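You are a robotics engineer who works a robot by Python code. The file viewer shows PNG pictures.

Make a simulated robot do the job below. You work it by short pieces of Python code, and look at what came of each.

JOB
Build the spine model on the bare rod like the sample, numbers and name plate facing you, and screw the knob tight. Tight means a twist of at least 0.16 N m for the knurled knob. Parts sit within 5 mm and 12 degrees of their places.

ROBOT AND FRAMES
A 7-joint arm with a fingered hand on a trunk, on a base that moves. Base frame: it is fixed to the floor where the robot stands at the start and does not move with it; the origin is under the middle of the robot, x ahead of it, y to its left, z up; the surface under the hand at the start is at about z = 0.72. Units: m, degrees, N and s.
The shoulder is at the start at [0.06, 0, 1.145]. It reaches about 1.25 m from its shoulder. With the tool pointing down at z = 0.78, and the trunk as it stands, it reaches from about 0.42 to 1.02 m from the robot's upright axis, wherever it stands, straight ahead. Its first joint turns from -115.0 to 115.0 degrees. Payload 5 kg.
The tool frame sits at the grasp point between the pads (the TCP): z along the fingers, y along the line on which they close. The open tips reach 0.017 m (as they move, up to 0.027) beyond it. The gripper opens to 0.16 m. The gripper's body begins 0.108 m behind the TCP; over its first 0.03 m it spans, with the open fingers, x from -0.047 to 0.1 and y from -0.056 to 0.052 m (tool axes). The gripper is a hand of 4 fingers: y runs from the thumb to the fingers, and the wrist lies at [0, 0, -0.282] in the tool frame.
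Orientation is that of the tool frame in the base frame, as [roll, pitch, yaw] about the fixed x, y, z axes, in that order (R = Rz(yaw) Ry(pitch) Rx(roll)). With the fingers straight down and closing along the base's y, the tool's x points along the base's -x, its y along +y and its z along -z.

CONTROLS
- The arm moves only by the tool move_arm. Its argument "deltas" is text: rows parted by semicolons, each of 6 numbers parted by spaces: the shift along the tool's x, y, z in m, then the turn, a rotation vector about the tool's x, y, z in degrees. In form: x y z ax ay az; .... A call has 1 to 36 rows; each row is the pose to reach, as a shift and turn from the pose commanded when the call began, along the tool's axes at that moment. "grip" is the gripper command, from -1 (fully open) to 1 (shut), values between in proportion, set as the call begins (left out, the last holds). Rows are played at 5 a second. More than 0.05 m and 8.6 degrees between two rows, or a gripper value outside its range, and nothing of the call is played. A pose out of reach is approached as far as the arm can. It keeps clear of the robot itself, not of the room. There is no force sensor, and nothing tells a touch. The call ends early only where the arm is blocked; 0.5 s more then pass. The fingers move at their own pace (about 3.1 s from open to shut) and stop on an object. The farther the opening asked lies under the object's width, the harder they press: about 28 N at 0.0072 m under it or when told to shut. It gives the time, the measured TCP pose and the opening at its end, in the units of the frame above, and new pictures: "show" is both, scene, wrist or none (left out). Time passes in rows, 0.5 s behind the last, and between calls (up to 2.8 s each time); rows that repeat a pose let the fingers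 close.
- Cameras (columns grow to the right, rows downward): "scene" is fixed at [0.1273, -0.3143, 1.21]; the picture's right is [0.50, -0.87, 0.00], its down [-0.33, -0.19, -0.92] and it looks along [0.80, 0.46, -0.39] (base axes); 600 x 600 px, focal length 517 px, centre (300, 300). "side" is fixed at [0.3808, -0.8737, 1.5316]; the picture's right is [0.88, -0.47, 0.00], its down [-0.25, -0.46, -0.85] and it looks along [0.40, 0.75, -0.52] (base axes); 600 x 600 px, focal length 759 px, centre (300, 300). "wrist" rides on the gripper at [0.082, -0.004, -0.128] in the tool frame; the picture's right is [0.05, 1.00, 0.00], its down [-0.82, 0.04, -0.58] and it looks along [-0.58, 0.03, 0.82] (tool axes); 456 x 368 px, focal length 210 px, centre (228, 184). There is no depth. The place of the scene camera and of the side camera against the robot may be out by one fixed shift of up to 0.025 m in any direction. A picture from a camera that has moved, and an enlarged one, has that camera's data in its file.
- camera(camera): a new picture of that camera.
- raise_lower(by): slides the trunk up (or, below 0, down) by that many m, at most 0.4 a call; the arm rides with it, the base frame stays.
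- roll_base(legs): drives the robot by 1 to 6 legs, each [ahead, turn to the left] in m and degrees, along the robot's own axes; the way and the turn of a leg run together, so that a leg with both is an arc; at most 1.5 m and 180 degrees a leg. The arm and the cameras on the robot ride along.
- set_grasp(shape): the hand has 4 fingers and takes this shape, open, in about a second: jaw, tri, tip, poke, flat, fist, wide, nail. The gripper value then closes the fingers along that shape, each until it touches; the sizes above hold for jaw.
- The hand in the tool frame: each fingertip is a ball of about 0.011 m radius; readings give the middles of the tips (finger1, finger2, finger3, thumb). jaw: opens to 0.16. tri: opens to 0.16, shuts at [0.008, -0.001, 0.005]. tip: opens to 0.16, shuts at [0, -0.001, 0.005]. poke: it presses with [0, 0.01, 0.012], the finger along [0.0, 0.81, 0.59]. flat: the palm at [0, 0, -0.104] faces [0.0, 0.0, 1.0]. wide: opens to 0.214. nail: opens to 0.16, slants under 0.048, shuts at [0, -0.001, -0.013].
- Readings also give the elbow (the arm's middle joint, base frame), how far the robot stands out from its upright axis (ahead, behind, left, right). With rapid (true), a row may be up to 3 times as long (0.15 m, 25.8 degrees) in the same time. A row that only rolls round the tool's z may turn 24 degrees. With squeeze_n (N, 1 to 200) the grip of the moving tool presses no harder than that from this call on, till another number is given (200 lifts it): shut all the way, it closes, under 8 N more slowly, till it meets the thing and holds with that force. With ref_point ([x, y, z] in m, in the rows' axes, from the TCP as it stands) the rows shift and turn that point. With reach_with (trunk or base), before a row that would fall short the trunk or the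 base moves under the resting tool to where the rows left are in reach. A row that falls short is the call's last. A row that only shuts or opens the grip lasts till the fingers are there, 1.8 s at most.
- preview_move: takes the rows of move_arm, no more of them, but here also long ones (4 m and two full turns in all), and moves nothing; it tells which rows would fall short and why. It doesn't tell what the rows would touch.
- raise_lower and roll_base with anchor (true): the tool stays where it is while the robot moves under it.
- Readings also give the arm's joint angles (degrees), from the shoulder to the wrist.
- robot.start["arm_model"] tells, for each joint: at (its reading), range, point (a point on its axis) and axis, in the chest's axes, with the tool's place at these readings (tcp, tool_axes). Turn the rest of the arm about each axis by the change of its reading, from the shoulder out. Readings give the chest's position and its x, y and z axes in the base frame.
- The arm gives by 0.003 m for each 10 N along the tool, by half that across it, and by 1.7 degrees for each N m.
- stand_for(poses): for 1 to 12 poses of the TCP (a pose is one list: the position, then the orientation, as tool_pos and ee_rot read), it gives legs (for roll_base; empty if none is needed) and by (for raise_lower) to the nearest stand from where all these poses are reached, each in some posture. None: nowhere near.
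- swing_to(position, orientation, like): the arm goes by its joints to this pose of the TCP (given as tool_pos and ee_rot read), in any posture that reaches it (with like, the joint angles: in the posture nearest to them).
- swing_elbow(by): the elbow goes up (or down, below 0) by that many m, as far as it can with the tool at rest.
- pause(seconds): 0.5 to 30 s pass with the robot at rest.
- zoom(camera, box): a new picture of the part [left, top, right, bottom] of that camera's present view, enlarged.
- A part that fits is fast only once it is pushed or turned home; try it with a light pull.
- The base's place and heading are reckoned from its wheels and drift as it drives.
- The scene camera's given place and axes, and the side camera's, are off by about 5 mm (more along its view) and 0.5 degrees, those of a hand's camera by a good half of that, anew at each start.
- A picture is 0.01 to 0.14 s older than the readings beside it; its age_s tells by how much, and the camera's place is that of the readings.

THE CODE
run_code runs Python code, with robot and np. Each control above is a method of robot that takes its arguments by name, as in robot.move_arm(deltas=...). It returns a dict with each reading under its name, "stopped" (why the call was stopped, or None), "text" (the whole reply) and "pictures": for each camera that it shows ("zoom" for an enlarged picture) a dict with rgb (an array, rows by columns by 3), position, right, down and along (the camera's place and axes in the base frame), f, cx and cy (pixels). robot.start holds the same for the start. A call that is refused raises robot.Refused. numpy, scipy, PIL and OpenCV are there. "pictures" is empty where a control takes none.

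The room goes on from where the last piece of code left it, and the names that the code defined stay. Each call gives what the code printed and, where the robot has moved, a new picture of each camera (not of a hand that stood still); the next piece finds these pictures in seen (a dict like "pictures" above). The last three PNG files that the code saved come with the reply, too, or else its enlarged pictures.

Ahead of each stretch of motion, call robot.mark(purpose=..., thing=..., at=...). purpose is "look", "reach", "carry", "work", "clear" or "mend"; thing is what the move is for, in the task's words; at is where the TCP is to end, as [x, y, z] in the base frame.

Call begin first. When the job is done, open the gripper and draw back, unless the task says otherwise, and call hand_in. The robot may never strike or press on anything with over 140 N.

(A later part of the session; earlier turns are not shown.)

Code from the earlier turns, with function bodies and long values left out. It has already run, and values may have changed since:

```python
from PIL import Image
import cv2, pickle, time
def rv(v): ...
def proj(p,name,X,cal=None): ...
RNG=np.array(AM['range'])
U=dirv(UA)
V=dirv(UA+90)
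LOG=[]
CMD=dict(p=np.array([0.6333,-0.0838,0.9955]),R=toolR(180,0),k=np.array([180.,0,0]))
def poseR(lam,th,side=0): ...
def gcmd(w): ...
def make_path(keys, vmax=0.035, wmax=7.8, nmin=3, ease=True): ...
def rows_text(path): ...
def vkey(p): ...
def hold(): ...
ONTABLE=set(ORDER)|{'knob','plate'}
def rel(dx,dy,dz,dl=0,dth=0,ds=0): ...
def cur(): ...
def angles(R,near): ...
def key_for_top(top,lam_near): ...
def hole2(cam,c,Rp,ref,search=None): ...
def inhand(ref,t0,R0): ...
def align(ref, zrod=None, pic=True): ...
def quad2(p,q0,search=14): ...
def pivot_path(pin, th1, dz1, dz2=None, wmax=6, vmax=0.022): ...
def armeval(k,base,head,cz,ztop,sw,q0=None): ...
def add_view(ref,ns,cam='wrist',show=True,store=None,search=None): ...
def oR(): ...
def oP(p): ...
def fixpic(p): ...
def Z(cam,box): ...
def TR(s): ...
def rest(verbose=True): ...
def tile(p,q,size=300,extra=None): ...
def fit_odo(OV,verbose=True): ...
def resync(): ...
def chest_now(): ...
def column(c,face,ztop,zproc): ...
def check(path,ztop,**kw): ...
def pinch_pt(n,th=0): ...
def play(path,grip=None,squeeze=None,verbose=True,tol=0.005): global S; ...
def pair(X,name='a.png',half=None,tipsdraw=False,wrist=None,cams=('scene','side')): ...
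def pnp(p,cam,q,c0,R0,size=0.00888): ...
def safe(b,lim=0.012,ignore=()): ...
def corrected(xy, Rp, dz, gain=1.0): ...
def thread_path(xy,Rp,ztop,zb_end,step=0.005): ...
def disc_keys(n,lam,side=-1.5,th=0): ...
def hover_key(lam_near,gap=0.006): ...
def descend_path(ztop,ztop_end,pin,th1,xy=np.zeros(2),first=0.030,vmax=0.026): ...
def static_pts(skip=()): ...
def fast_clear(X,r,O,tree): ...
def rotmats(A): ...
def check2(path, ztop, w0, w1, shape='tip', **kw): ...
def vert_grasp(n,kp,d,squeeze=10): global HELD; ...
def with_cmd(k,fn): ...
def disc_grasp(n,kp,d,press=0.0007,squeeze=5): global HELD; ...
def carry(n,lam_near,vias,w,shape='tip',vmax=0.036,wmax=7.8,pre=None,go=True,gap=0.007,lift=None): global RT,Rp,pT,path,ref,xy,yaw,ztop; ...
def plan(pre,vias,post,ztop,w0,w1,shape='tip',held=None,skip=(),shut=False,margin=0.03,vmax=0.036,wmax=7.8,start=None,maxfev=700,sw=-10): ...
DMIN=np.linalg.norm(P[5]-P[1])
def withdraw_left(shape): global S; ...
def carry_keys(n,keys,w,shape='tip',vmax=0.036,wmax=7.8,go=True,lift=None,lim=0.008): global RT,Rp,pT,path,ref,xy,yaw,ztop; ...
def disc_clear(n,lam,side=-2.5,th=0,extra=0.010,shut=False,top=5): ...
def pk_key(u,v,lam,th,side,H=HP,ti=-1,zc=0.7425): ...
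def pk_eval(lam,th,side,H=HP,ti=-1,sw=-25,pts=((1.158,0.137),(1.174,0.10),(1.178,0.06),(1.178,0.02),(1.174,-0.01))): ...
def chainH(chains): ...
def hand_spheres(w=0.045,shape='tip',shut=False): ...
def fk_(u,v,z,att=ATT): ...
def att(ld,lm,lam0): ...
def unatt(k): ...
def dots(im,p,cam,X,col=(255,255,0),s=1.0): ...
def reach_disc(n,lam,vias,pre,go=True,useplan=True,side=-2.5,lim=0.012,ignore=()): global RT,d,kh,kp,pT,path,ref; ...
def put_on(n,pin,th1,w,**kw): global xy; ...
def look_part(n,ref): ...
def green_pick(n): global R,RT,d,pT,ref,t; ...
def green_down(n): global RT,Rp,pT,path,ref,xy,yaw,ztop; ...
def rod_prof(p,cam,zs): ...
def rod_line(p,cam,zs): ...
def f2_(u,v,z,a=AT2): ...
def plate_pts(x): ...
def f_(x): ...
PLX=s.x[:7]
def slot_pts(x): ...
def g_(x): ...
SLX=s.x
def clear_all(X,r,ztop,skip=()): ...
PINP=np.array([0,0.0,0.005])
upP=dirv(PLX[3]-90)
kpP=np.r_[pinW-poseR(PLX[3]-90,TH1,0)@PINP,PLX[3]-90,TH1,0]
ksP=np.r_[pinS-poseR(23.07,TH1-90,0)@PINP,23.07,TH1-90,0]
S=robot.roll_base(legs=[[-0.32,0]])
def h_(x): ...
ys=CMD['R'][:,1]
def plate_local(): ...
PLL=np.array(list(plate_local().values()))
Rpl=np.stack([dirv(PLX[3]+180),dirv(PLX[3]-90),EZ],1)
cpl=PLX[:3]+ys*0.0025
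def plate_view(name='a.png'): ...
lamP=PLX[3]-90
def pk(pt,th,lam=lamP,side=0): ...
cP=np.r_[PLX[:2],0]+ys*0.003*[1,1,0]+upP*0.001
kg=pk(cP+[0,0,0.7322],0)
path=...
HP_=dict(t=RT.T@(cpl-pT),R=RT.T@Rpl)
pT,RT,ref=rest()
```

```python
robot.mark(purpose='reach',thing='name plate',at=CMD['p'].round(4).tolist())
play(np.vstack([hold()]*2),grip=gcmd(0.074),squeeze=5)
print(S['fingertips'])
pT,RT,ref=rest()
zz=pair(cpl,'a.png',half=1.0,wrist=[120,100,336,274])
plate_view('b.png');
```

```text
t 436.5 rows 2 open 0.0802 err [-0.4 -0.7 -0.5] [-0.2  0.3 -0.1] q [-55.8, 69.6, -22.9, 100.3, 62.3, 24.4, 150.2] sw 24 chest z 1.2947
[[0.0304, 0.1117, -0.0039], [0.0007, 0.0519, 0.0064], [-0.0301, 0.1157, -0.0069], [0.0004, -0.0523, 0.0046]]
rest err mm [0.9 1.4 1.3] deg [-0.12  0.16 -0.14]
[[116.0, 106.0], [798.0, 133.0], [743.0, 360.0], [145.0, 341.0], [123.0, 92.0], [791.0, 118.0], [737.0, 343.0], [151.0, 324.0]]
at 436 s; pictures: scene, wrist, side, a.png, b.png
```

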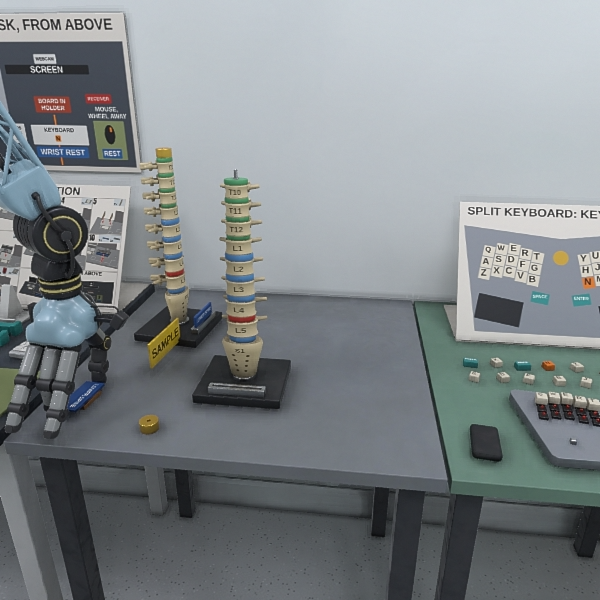

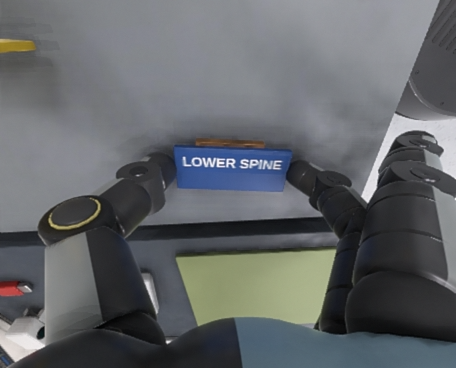

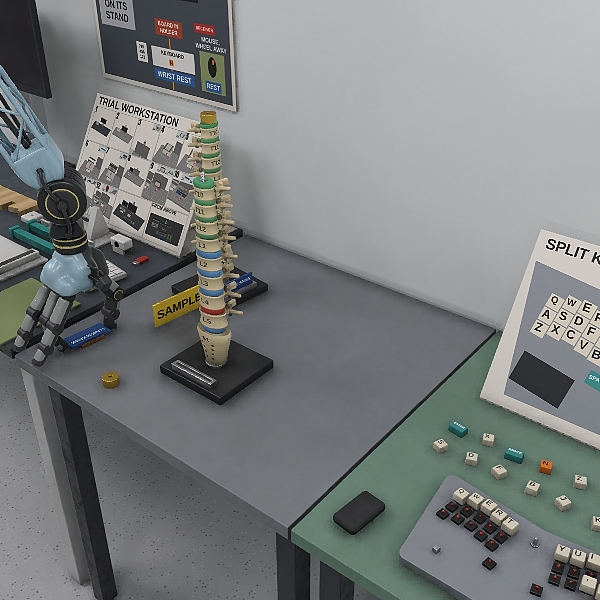

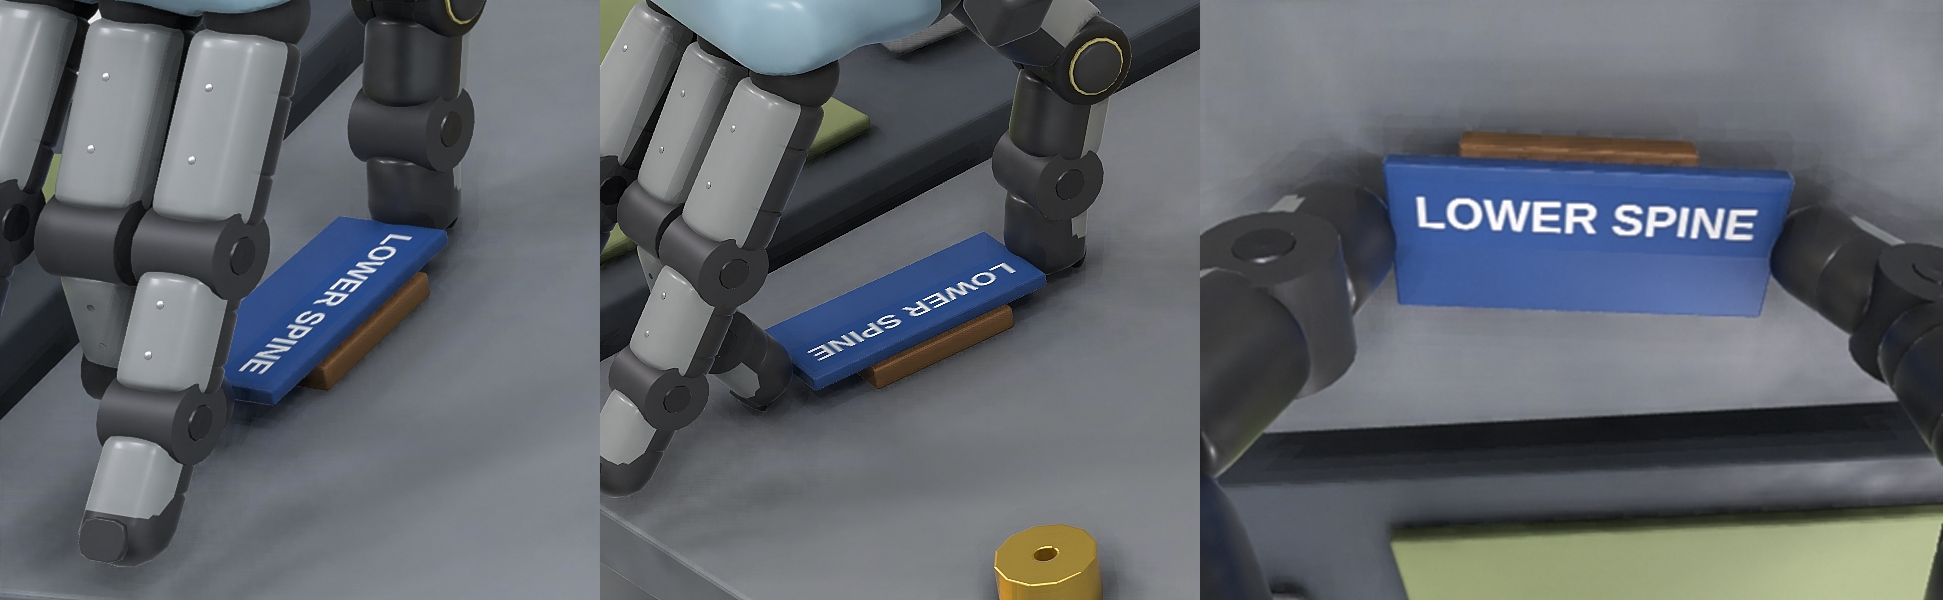

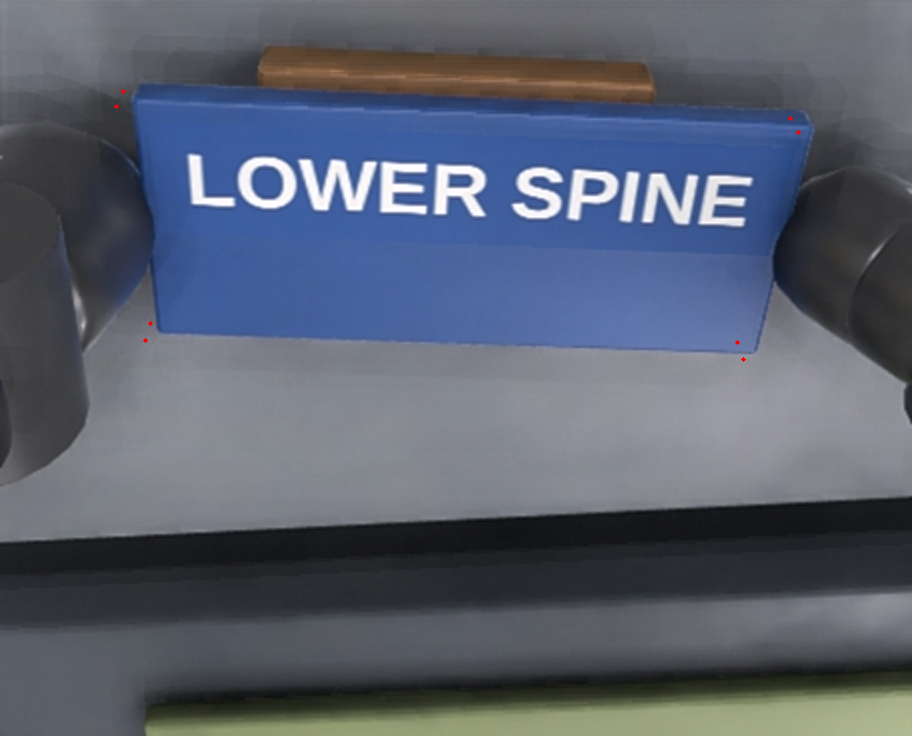

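```python
zw0=Z('wrist',[150,130,310,259]); S_cl=S
robot.mark(purpose='carry',thing='name plate',at=rel(0,0,6)[:3].round(4).tolist())
play(make_path([rel(0,0,6)],nmin=2,ease=False))
zw1=Z('wrist',[150,130,310,259]); print(S['fingertips'])
pT,RT,ref=rest()
zz=pair(cpl,'a.png',half=1.0)
zw2=Z('wrist',[150,130,310,259])
Image.fromarray(np.hstack([zw0['rgb'],zw1['rgb'],zw2['rgb']])).save('b.png')
```

```text
t 437.5 rows 2 open 0.0793 err [ 1.6  0.1 -1.6] [-0.1  0.1 -0.1] q [-55.8, 69.1, -22.9, 100.8, 62.3, 24.2, 150.0] sw 23 chest z 1.2947
[[0.0308, 0.111, -0.0031], [-0.0001, 0.0513, 0.0061], [-0.0292, 0.1008, 0.002], [0.0004, -0.0523, 0.0046]]
rest err mm [0.7 0.7 0.4] deg [ 0.01 -0.04 -0.05]
at 438 s; pictures: scene, wrist, side, a.png, b.png
```

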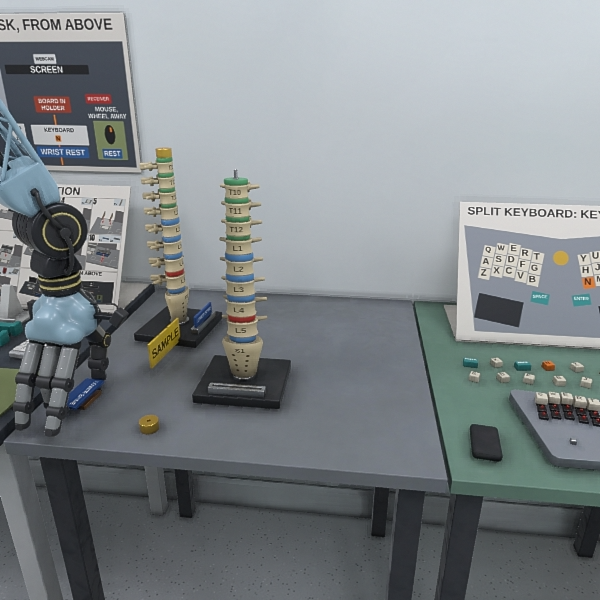

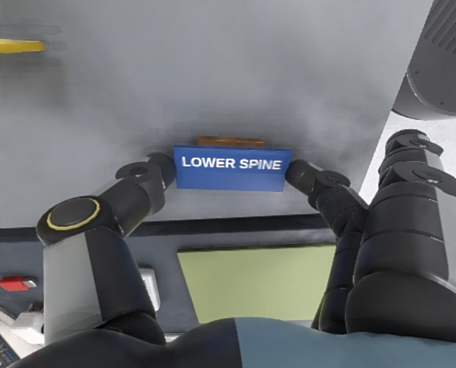

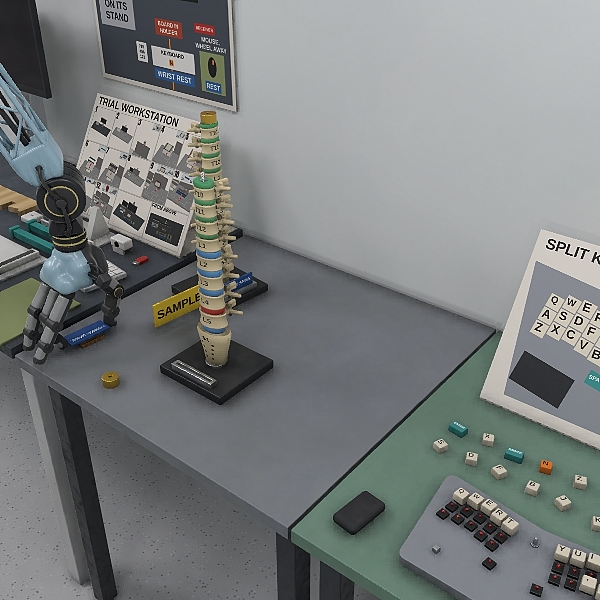

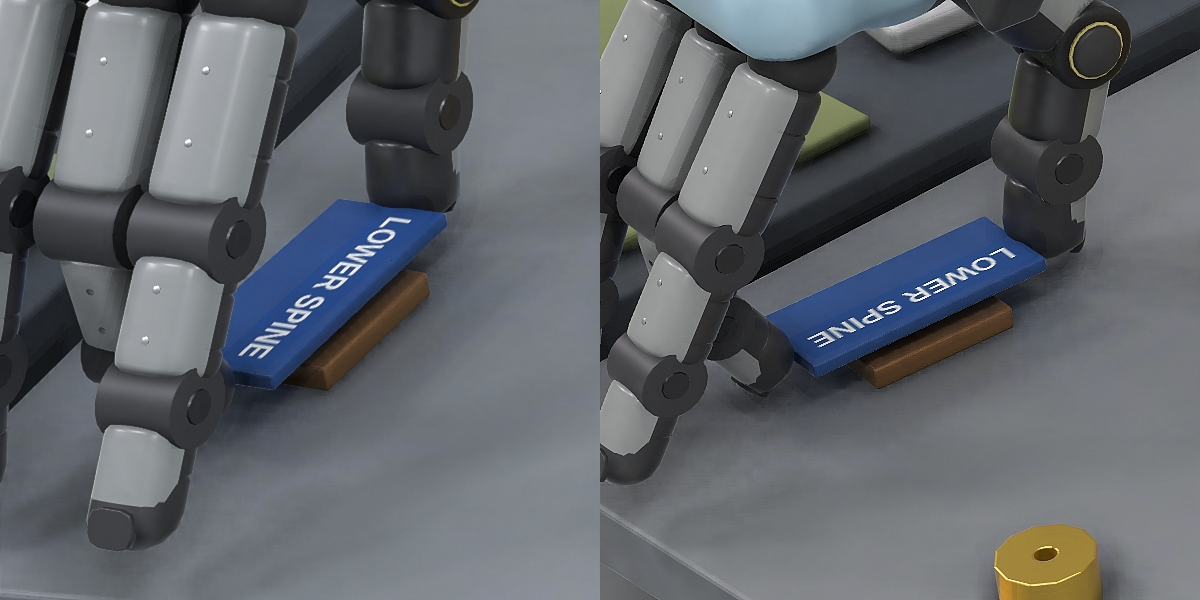

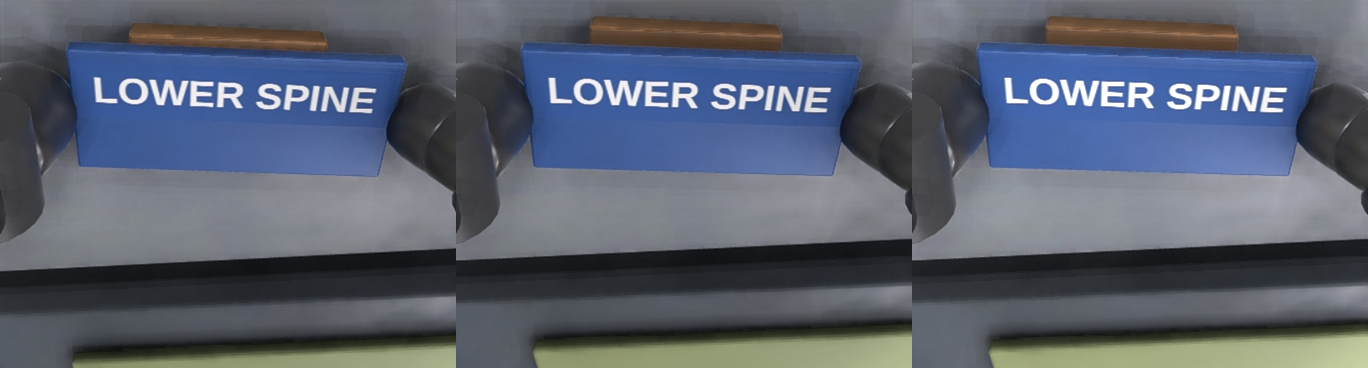

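```python
r=robot.camera(camera='wrist'); print(r['text'][:700])
zw3=Z('wrist',[150,130,310,259])
def plate_mask(im):
    f=im.astype(float); return np.clip((f[...,2]-f[...,0]-25)/30,0,1)
def shift_between(a,b):
    m=np.zeros(a.shape[:2],np.uint8); m[60:125,85:385]=255
    ga=cv2.cvtColor(a,cv2.COLOR_RGB2GRAY).astype(np.float32); gb=cv2.cvtColor(b,cv2.COLOR_RGB2GRAY).astype(np.float32)
    Wm=np.eye(2,3,dtype=np.float32); cc,Wm=cv2.findTransformECC(ga,gb,Wm,cv2.MOTION_EUCLIDEAN,(3,100,1e-5),m,3); 
    return [(Wm@np.r_[x,y,1]-[x,y]).round(2).tolist() for x,y in ((90,90),(380,100))]
print(shift_between(zw0['rgb'],zw1['rgb']),shift_between(zw1['rgb'],zw3['rgb']))
Image.fromarray(np.hstack([zw1['rgb'],zw3['rgb']])).save('b.png')
for l in LOG[-8:]: print(l['time'],l['opening'],l['fingertips'])
```

```text
taken
[[-1.21, 0.57], [-1.18, -0.58]] [[-0.0, 0.0], [-0.0, -0.0]]
423.6 0.1599 [[0.0296, 0.125, -0.0147], [-0.0001, 0.09, 0.007], [-0.0298, 0.1249, -0.0149], [0.0003, -0.0891, 0.0062]]
426.0 0.1601 [[0.0296, 0.125, -0.0147], [-0.0001, 0.09, 0.007], [-0.0298, 0.1249, -0.0149], [0.0001, -0.0929, 0.0038]]
432.0 0.099 [[0.0296, 0.125, -0.0147], [-0.0001, 0.0603, 0.0061], [-0.0298, 0.1249, -0.0149], [-0.0001, -0.0622, 0.0044]]
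433.2 0.0986 [[0.0296, 0.125, -0.0147], [-0.0001, 0.0603, 0.0061], [-0.0298, 0.1249, -0.0149], [-0.0001, -0.0622, 0.0044]]
433.5 0.0978 [[0.0296, 0.125, -0.0147], [-0.0001, 0.0603, 0.0061], [-0.0298, 0.1249, -0.0149], [-0.0001, -0.0622, 0.0044]]
435.2 0.0932 [[0.0299, 0.121, -0.0115], [0.0003, 0.0572, 0.0065], [-0.0298, 0.1249, -0.0149], [0.0006, -0.0603, 0.0038]]
436.5 0.0802 [[0.0304, 0.1117, -0.0039], [0.0007, 0.0519, 0.0064], [-0.0301, 0.1157, -0.0069], [0.0004, -0.0523, 0.0046]]
437.5 0.0793 [[0.0308, 0.111, -0.0031], [-0.0001, 0.0513, 0.0061], [-0.0292, 0.1008, 0.002], [0.0004, -0.0523, 0.0046]]
at 438 s; pictures: b.png
```

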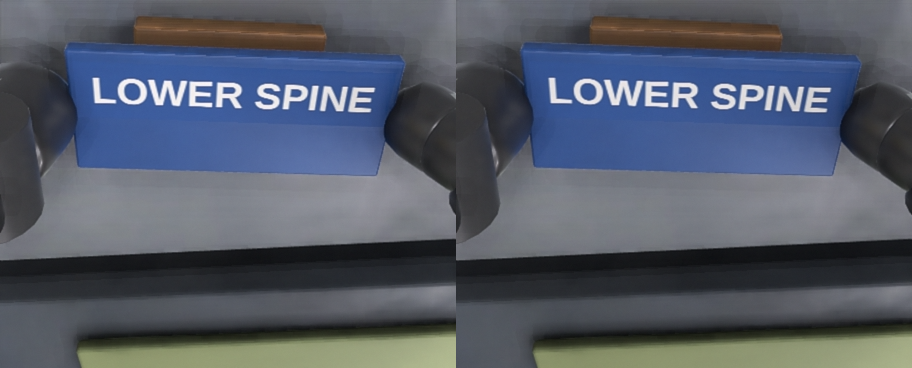

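```python
S=robot.pause(seconds=2.5); print(S['time'],S['opening'],S['fingertips'])
zw4=Z('wrist',[150,130,310,259])
print(shift_between(zw1['rgb'],zw4['rgb']))
Image.fromarray(np.hstack([zw1['rgb'],zw4['rgb']])).save('b.png')
for l in LOG[-60:-8:2]: print(l['time'],l['shape'],l['opening'],l['fingertips'])
```

```text
440.0 0.0793 [[0.0308, 0.111, -0.0031], [-0.0001, 0.0513, 0.0061], [-0.0297, 0.0998, 0.0012], [0.0004, -0.0523, 0.0046]]
[[0.01, 0.02], [0.01, 0.0]]
309.2 tip 0.0358 [[0.0303, 0.0947, 0.0043], [-0.0004, 0.0276, 0.0066], [-0.0308, 0.0951, 0.0046], [0.0004, -0.0315, 0.0039]]
315.2 nail 0.0389 [[0.03, 0.1252, -0.0141], [0.0, 0.0298, -0.0113], [-0.0302, 0.1246, -0.0152], [0.0004, -0.0313, -0.0142]]
317.8 nail 0.0238 [[0.0293, 0.1217, -0.0118], [0.0006, 0.0187, -0.012], [-0.0295, 0.1216, -0.0118], [-0.0004, -0.0274, -0.0144]]
323.6 nail 0.0185 [[0.0299, 0.0998, 0.0015], [-0.0001, 0.0172, -0.0113], [-0.0299, 0.1, 0.0021], [-0.0003, -0.0252, -0.0145]]
327.0 nail 0.0185 [[0.0299, 0.0998, 0.0015], [-0.0001, 0.0172, -0.0113], [-0.0299, 0.1, 0.0021], [-0.0003, -0.0252, -0.0145]]
330.3 nail 0.0384 [[0.03, 0.1242, -0.0149], [0.0003, 0.0305, -0.0122], [-0.03, 0.1255, -0.0153], [0.0, -0.032, -0.0145]]
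336.1 tip 0.0517 [[0.03, 0.1252, -0.0146], [-0.0003, 0.0361, 0.0061], [-0.03, 0.1255, -0.0153], [0.0003, -0.0383, 0.004]]
339.1 tip 0.0363 [[0.0299, 0.1144, -0.0054], [0.0002, 0.0277, 0.0058], [-0.0305, 0.1138, -0.0068], [-0.0003, -0.0302, 0.004]]
348.8 tip 0.0356 [[0.0305, 0.0961, 0.0032], [0.0003, 0.0268, 0.0051], [-0.03, 0.0948, 0.0036], [-0.0003, -0.0302, 0.004]]
353.3 nail 0.0383 [[0.0302, 0.1238, -0.0149], [0.0005, 0.0291, -0.0123], [-0.03, 0.125, -0.0152], [0.0002, -0.0323, -0.0137]]
356.1 nail 0.0239 [[0.0303, 0.1152, -0.0072], [-0.0005, 0.0196, -0.0121], [-0.0298, 0.1153, -0.0068], [-0.0001, -0.0273, -0.0156]]
358.7 nail 0.0189 [[0.0303, 0.1001, 0.0021], [0.0005, 0.0177, -0.0117], [-0.0299, 0.1005, 0.0012], [0.0001, -0.025, -0.0136]]
366.6 nail 0.0175 [[0.0303, 0.1001, 0.0021], [0.0007, 0.0198, -0.0103], [-0.0299, 0.1005, 0.0012], [0.0001, -0.025, -0.0136]]
369.9 nail 0.0375 [[0.0301, 0.1244, -0.0145], [-0.0001, 0.03, -0.0116], [-0.0298, 0.1243, -0.0138], [-0.0002, -0.0317, -0.014]]
372.2 tip 0.1582 [[0.0304, 0.1242, -0.0146], [-0.0004, 0.0864, 0.0074], [-0.0299, 0.1227, -0.0129], [-0.0003, -0.0911, 0.0054]]
380.1 tip 0.0503 [[0.0297, 0.1232, -0.0125], [-0.0005, 0.0352, 0.0055], [-0.0303, 0.1247, -0.0151], [0.0002, -0.0371, 0.0041]]
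383.3 tip 0.034 [[0.0298, 0.1006, 0.0036], [-0.0003, 0.0245, 0.0062], [-0.0301, 0.0973, 0.004], [0.0003, -0.0301, 0.0044]]
390.1 tip 0.0332 [[0.0298, 0.1006, 0.0036], [-0.0003, 0.0245, 0.0062], [-0.0304, 0.0955, 0.0051], [0.0003, -0.0301, 0.0044]]
395.1 nail 0.1589 [[0.03, 0.1243, -0.0154], [-0.0002, 0.0903, 0.0058], [-0.0297, 0.1244, -0.0147], [0.0001, -0.093, 0.0042]]
399.3 nail 0.1594 [[0.03, 0.1243, -0.0154], [0.0006, 0.0895, 0.0055], [-0.0297, 0.1244, -0.0147], [0.0001, -0.093, 0.0042]]
403.4 nail 0.0393 [[0.0302, 0.1217, -0.012], [-0.0003, 0.0301, -0.0122], [-0.0297, 0.1244, -0.0147], [0.0001, -0.0324, -0.0134]]
405.7 nail 0.0188 [[0.0297, 0.1007, 0.0018], [-0.0004, 0.0179, -0.0112], [-0.0303, 0.1021, 0.0012], [0.0, -0.026, -0.0139]]
408.7 nail 0.0364 [[0.0297, 0.1243, -0.0149], [-0.0001, 0.0282, -0.0121], [-0.0298, 0.1252, -0.0149], [0.0003, -0.0315, -0.014]]
411.7 nail 0.0205 [[0.0301, 0.1064, 0.0005], [-0.0001, 0.0189, -0.0124], [-0.0303, 0.1015, 0.0014], [0.0002, -0.0257, -0.0141]]
417.9 nail 0.0204 [[0.0301, 0.1064, 0.0005], [-0.0001, 0.0189, -0.0124], [-0.0299, 0.1003, 0.0024], [-0.0003, -0.0255, -0.0141]]
421.0 nail 0.0378 [[0.0296, 0.1231, -0.0136], [0.0, 0.0287, -0.012], [-0.0304, 0.1239, -0.0145], [-0.0004, -0.0325, -0.0139]]
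at 440 s; pictures: scene, wrist, side, b.png
```

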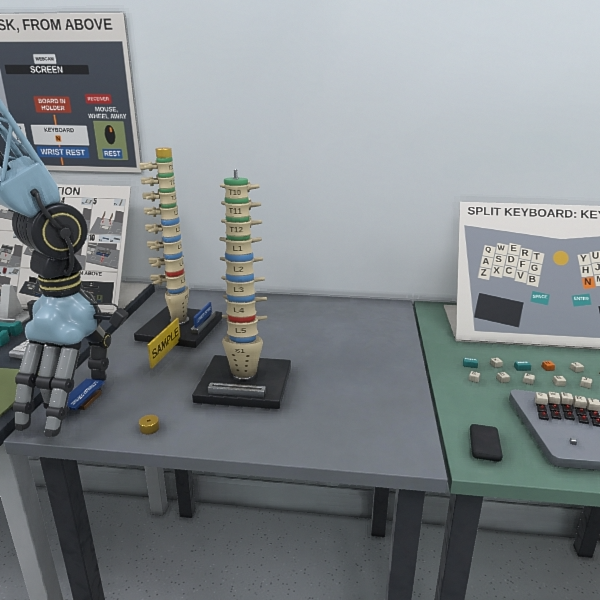

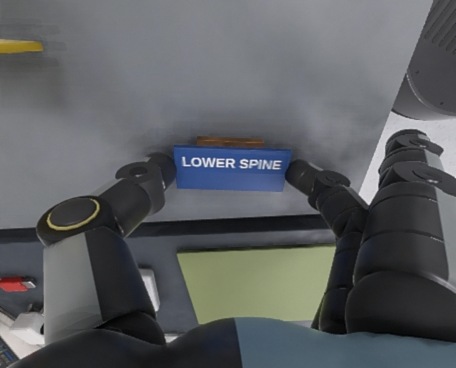

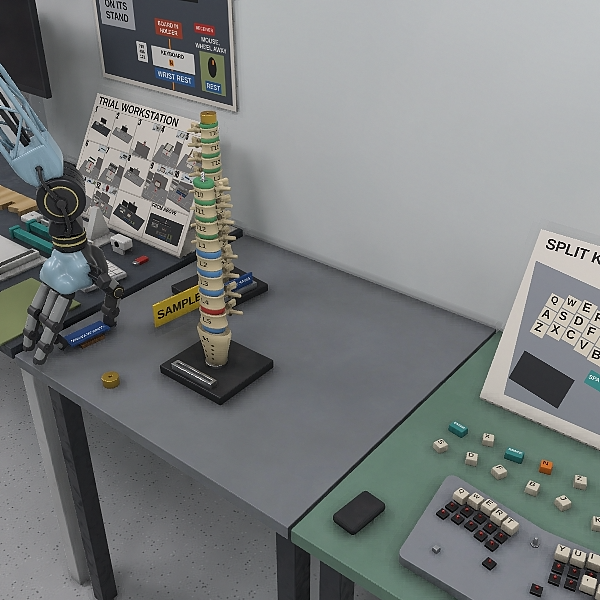

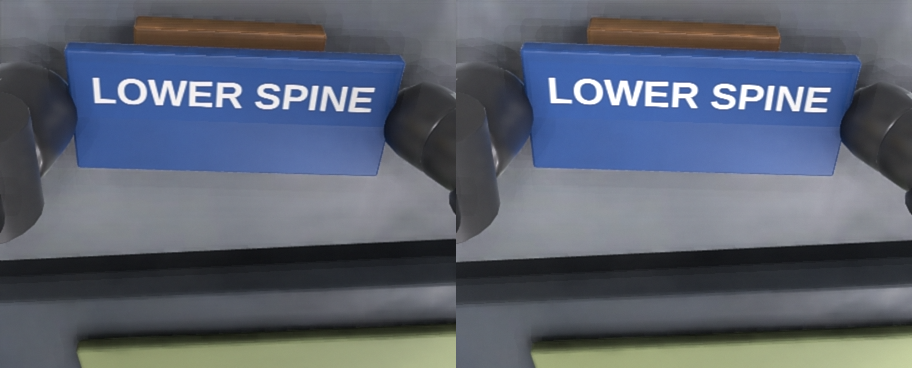

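```python
pT,RT,ref=rest()
print(RNG, DMIN)
print(PLL)
ims=[];ZW=[]
for box in ([165,135,241,196],[225,138,301,199]):
    z_=Z('wrist',box); ZW.append(z_); ims.append(cv2.resize(z_['rgb'],None,fx=2,fy=2,interpolation=cv2.INTER_CUBIC))
Image.fromarray(np.hstack(ims)).save('b.png'); print(ims[0].shape)
zzP=pair(cpl+[0,0,0.005],'a.png',half=1.0)
```

```text
rest err mm [0.6 0.7 0.5] deg [ 0.   -0.04 -0.05]
[[-112.  112.]
 [ -18.  155.]
 [-147.  147.]
 [   2.  147.]
 [-164.  164.]
 [-115.  115.]
 [-172.  172.]] 0.40360238988845915
[[-0.0418  0.0178  0.    ]
 [ 0.0418  0.0178  0.    ]
 [ 0.0418 -0.0178  0.    ]
 [-0.0418 -0.0178  0.    ]
 [-0.0418  0.0178 -0.004 ]
 [ 0.0418  0.0178 -0.004 ]
 [ 0.0418 -0.0178 -0.004 ]
 [-0.0418 -0.0178 -0.004 ]]
(736, 912, 3)
at 440 s; pictures: b.png, a.png
```

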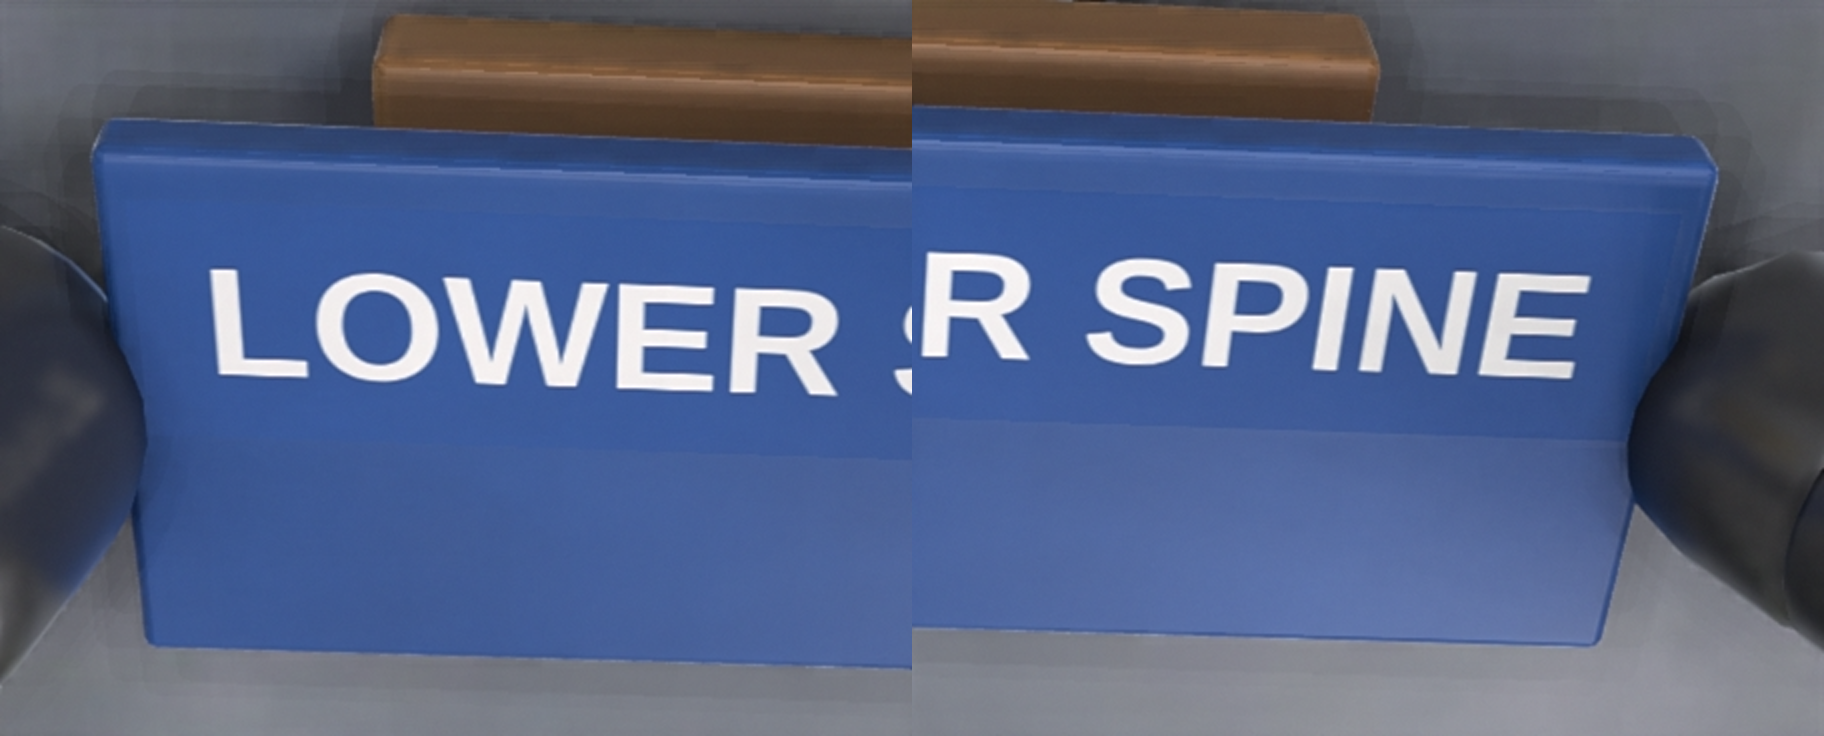

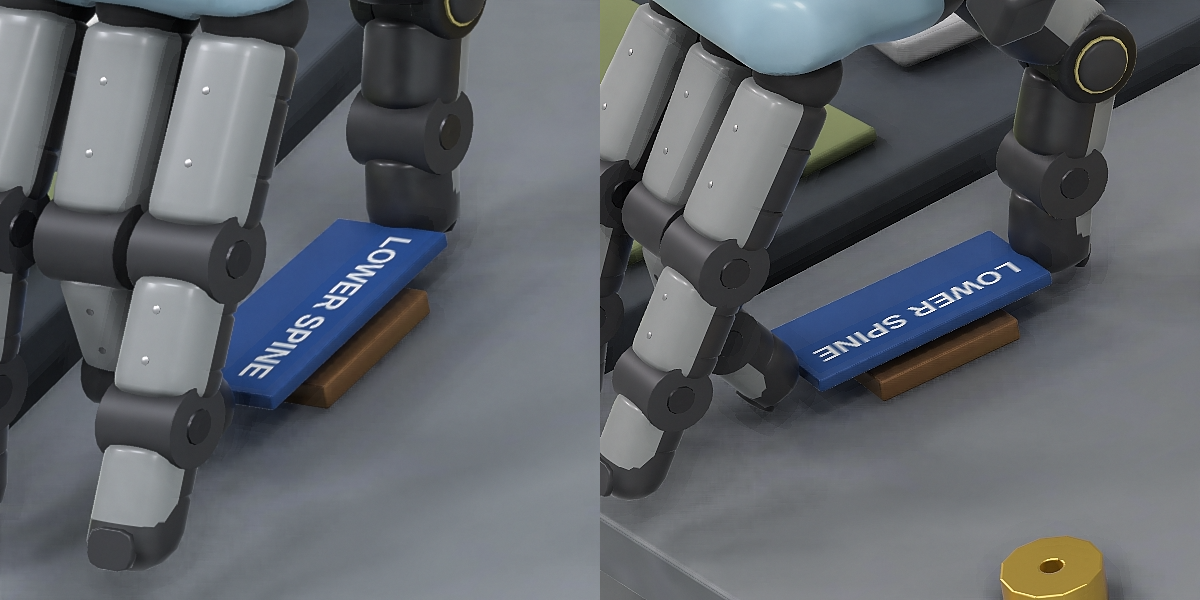

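```python
from scipy.optimize import least_squares
obsW=[(0,0,(91,152)),(0,4,(104,117)),(0,3,(147,646)),(1,1,(807,171)),(1,5,(789,135)),(1,2,(689,647))]
obsS=[('scene',0,0,(447,232)),('scene',0,3,(338,219)),('scene',0,1,(272,395)),('scene',0,5,(273,409)),('side',1,0,(451,270)),('side',1,3,(390,231)),('side',1,1,(219,377)),('side',1,5,(221,391))]
def PLc(L,Wd,T): return np.array([[a*L/2,b*Wd/2,-k*T] for k in (0,1) for a,b in ((-1,1),(1,1),(1,-1),(-1,-1))])
R00=np.array([[0,1,0],[1,0,0],[0,0,-1.]])
def resP(x,wS=0.35,prior=True):
    R=rv(x[3:6])@R00; X=pT+(x[:3]+PLc(*x[6:9])@R.T)@RT.T; r=[]
    for i,j,uv in obsW: r+=list((proj(ZW[i],'wrist',X[j])[0]*2-uv)/2.0)
    for cam,i,j,uv in obsS: r+=list((proj(zzP[i],cam,X[j])[0]-uv)*wS)
    r+=list((x[6:9]-[0.0838,0.0357,0.004])/[0.0002,0.0002,0.0001])
    return np.array(r)
for wS in (0.0,0.35,1.0):
    f=least_squares(resP,np.r_[0,0,0.0067,0,0,0,0.0838,0.0357,0.004],x_scale=[1e-3]*3+[1e-2]*3+[1e-3]*3,args=(wS,))
    print(wS,(f.x[:3]*1000).round(2),np.degrees(f.x[3:6]).round(2),(f.x[6:]*1000).round(2),resP(f.x,1.0).round(1))
    if wS==0.35: xP=f.x
HP_=dict(t=xP[:3],R=rv(xP[3:6])@R00); PLL=PLc(*xP[6:9])
```

```text
0.0 [0.07 1.98 6.79] [ 0.17  0.22 -0.07] [83.8  35.66  4.09] [-0.4 -0.9  0.1  1.3  0.3 -0.3  0.3 -1.4  0.4  1.  -0.8  0.2 -5.9  4.6 -5.   2.9 -7.7  4.6 -6.1  3.3 -5.8  4.4 -5.6  0.8 -6.5  4.7 -6.4  1.5 -0.  -0.2  0.9]
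0.35 [0.56 1.87 5.99] [-0.01  0.46 -0.17] [83.37 35.56  4.09] [-1.4 -1.  -0.8  0.9  0.2 -0.4  0.5 -1.5  0.6  0.6 -0.7  0.4 -5.3  2.7 -4.2  1.6 -5.8  1.  -4.2 -0.2 -5.6  3.  -5.4  0.  -5.2  2.2 -5.  -0.9 -2.2 -0.7  0.9]
1.0 [1.12 1.71 5.35] [ 0.03  0.34 -0.18] [83.07 35.4   4.14] [-3.1 -2.3 -2.4 -0.5 -1.4 -1.   0.1 -3.2  0.  -1.2 -0.9 -0.6 -4.2  1.  -2.6 -0.2 -3.9 -1.2 -2.2 -2.3 -5.   1.9 -4.7 -1.1 -3.7  0.9 -3.5 -2.1 -3.7 -1.5  1.4]
at 440 s; pictures: none, as the robot has not moved
```

```python
f=least_squares(resP,np.r_[0,0,0.0067,0,0,0,0.0838,0.0357,0.004],x_scale=[1e-3]*3+[1e-2]*3+[1e-3]*3,args=(0.0,)); xP=f.x
HP_=dict(t=xP[:3],R=rv(xP[3:6])@R00); PLL=PLc(*xP[6:9])
BE=HP_['t']+HP_['R']@np.array([0,-xP[7]/2,-0.002]); print('bottom edge in tool',BE)
def sk(dz,th,lam=23.15,side=0,du=0,dv=0): return np.r_[np.array(SLX[:3])+[0,0,dz]+du*U+dv*V-poseR(lam,th,side)@BE,lam,th,side]
heldP=HP_['t']+np.array([[a*0.0418,b*0.0178,-k*0.004] for a in (-1,-.5,0,.5,1) for b in (-1,0,1) for k in (0,1)])@HP_['R'].T
H=hand_spheres(0.08,'tip',True)
for th in (-75,-78,-80,-82):
  for dz in (-0.006,-0.008):
    k=sk(dz,th); X=k[:3]+H[:,:3]@poseR(*k[3:]).T; D=clear_all(X,H[:,3],1.0885,('plate',))
    print(th,dz,k[:3].round(4),[(a,round(b*1000,1)) for a,b in sorted(D.items(),key=lambda kv:kv[1])[:5]])
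th1=-79
path=make_path([rel(0,0,25),[0.585,0.31,0.825,-50,-14,0],[0.635,0.16,0.83,5,-60,0],sk(0.028,th1,du=-0.006),sk(0.005,th1)],vmax=0.036,wmax=7.8)
b,qs,P=check(path,1.0885,w=0.08,shape='tip',shut=True,held=heldP,skip=('plate',))
print(qs[::3].round(0))
print(robot.preview_move(deltas=rows_text(path))['text'])
```

```text
bottom edge in tool [-0.0178  0.002   0.0089]
-75 -0.006 [0.7089 0.147  0.7645] [('stand', np.float64(0.4)), ('table', np.float64(4.8)), ('stack', 36.0), ('knob', np.float64(45.1)), ('rod', 56.0)]
-75 -0.008 [0.7089 0.147  0.7625] [('stand', np.float64(-1.5)), ('table', np.float64(2.8)), ('stack', 36.0), ('knob', np.float64(43.7)), ('rod', 56.0)]
-78 -0.006 [0.7079 0.1466 0.7643] [('stand', np.float64(0.3)), ('table', np.float64(4.2)), ('stack', 37.0), ('knob', np.float64(42.5)), ('rod', 57.0)]
-78 -0.008 [0.7079 0.1466 0.7623] [('stand', np.float64(-1.5)), ('table', np.float64(2.2)), ('stack', 37.0), ('knob', np.float64(41.2)), ('rod', 57.0)]
-80 -0.006 [0.7073 0.1464 0.7641] [('stand', np.float64(0.3)), ('table', np.float64(3.3)), ('stack', 37.0), ('knob', np.float64(40.7)), ('rod', 57.0)]
-80 -0.008 [0.7073 0.1464 0.7621] [('stand', np.float64(-1.6)), ('table', np.float64(1.3)), ('stack', 37.0), ('knob', np.float64(39.5)), ('rod', 57.0)]
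-82 -0.006 [0.7067 0.1461 0.7639] [('table', np.float64(-1.8)), ('stand', np.float64(0.2)), ('stack', 38.0), ('knob', np.float64(39.1)), ('rod', 58.0)]
-82 -0.008 [0.7067 0.1461 0.7619] [('table', np.float64(-3.8)), ('stand', np.float64(-1.6)), ('knob', np.float64(37.9)), ('stack', 38.0), ('rod', 58.0)]
rows 20 tight: [('part:stand', 5, 19), ('hand:stand', 11, 19), ('hand:table', 13, 0), ('hand:ltable', 15, 0), ('part:table', 19, 0), ('part:stack', 21, 19), ('hand:stack', 37, 19)]
  q end [-51. 102. -33. 114.  22. -98. 135.] sw 59 limit margin [ 46.  53. 114.  14. 102.  16.  21.] min|j6| 2.0 max step [ 3.  6.  3.  6.  4. 11.  4.]
[[-56.  69. -23. 101.  62.  24. 150.]
 [-61.  64. -29. 106.  55.  26. 148.]
 [-66.  62. -31. 114.  47.  14. 138.]
 [-63.  62. -26. 123.  40. -12. 128.]
 [-60.  69. -24. 131.  28. -44. 130.]
 [-58.  83. -28. 132.  22. -76. 134.]
 [-52.  99. -33. 119.  22. -99. 136.]]
every row is in reach
fingertips at the last pose, as now bent (base frame): [[0.757, 0.045, 0.806], [0.737, 0.102, 0.774], [0.747, 0.053, 0.746], [0.694, 0.196, 0.775]]
at 440 s; pictures: scene, wrist, side
```

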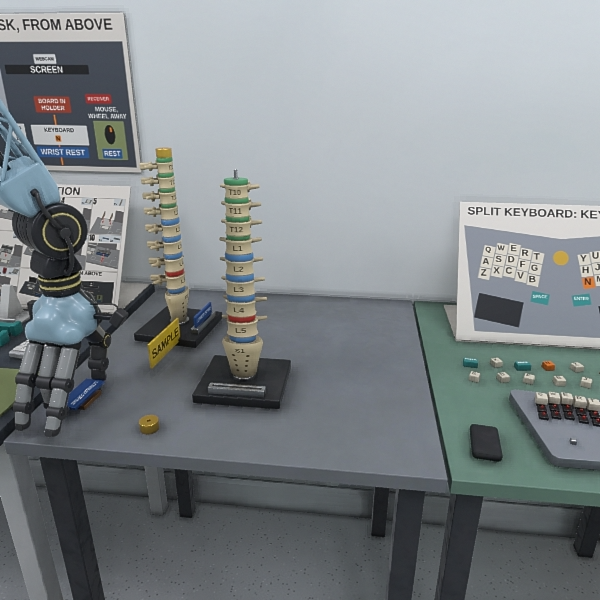

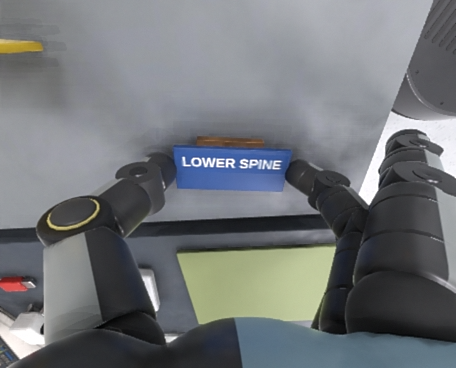

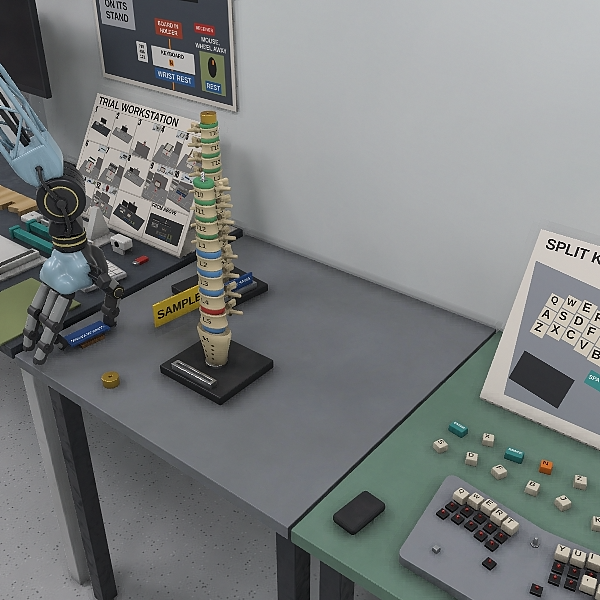

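```python
th1=-79
path=make_path([rel(0,0,25),[0.585,0.31,0.825,-50,-14,0],[0.635,0.16,0.83,5,-60,0],sk(0.028,th1,du=-0.005),sk(0.007,th1)],vmax=0.034,wmax=7.2)
b,qs,P=check(path,1.0885,w=0.08,shape='tip',shut=True,held=heldP,skip=('plate',))
robot.mark(purpose='carry',thing='name plate',at=sk(-0.006,th1)[:3].round(4).tolist())
play(path)
ONTABLE.discard('plate')
pT,RT,ref=rest(); print(S['fingertips'])
zz=pair(np.array(SLX[:3])+[0,0,0.008],'a.png',half=1.0)
zw=Z('wrist',[150,130,310,259]); i1=cv2.resize(zw['rgb'],None,fx=3,fy=3,interpolation=cv2.INTER_CUBIC); X=pT+(HP_['t']+PLL@HP_['R'].T)@RT.T
dots(i1,zw,'wrist',X,s=3,col=(255,0,0)); dots(i1,zw,'wrist',np.array(slot_pts(SLX)),s=3); Image.fromarray(i1).save('b.png')
```

```text
rows 22 tight: [('part:stand', 7, 21), ('hand:table', 13, 0), ('hand:stand', 13, 21), ('hand:ltable', 15, 0), ('part:table', 19, 0), ('part:stack', 21, 21), ('hand:stack', 37, 21)]
  q end [-51. 102. -33. 115.  22. -98. 135.] sw 59 limit margin [ 46.  53. 113.  14. 102.  16.  21.] min|j6| 4.0 max step [ 2.  5.  3.  5.  4. 10.  3.]
t 444.9 rows 22 open 0.0792 err [ 0.7 -0.8 -1.1] [ 0. -0. -0.] q [-50.3, 101.3, -32.4, 114.1, 21.8, -97.8, 133.8] sw 58 chest z 1.2987
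rest err mm [ 0.4  0.8 -0.1] deg [-0.03 -0.08 -0.05]
[[0.0308, 0.111, -0.0031], [0.0006, 0.0512, 0.0069], [-0.0297, 0.0998, 0.0012], [0.0004, -0.0523, 0.0046]]
at 445 s; pictures: scene, wrist, side, a.png, b.png
```

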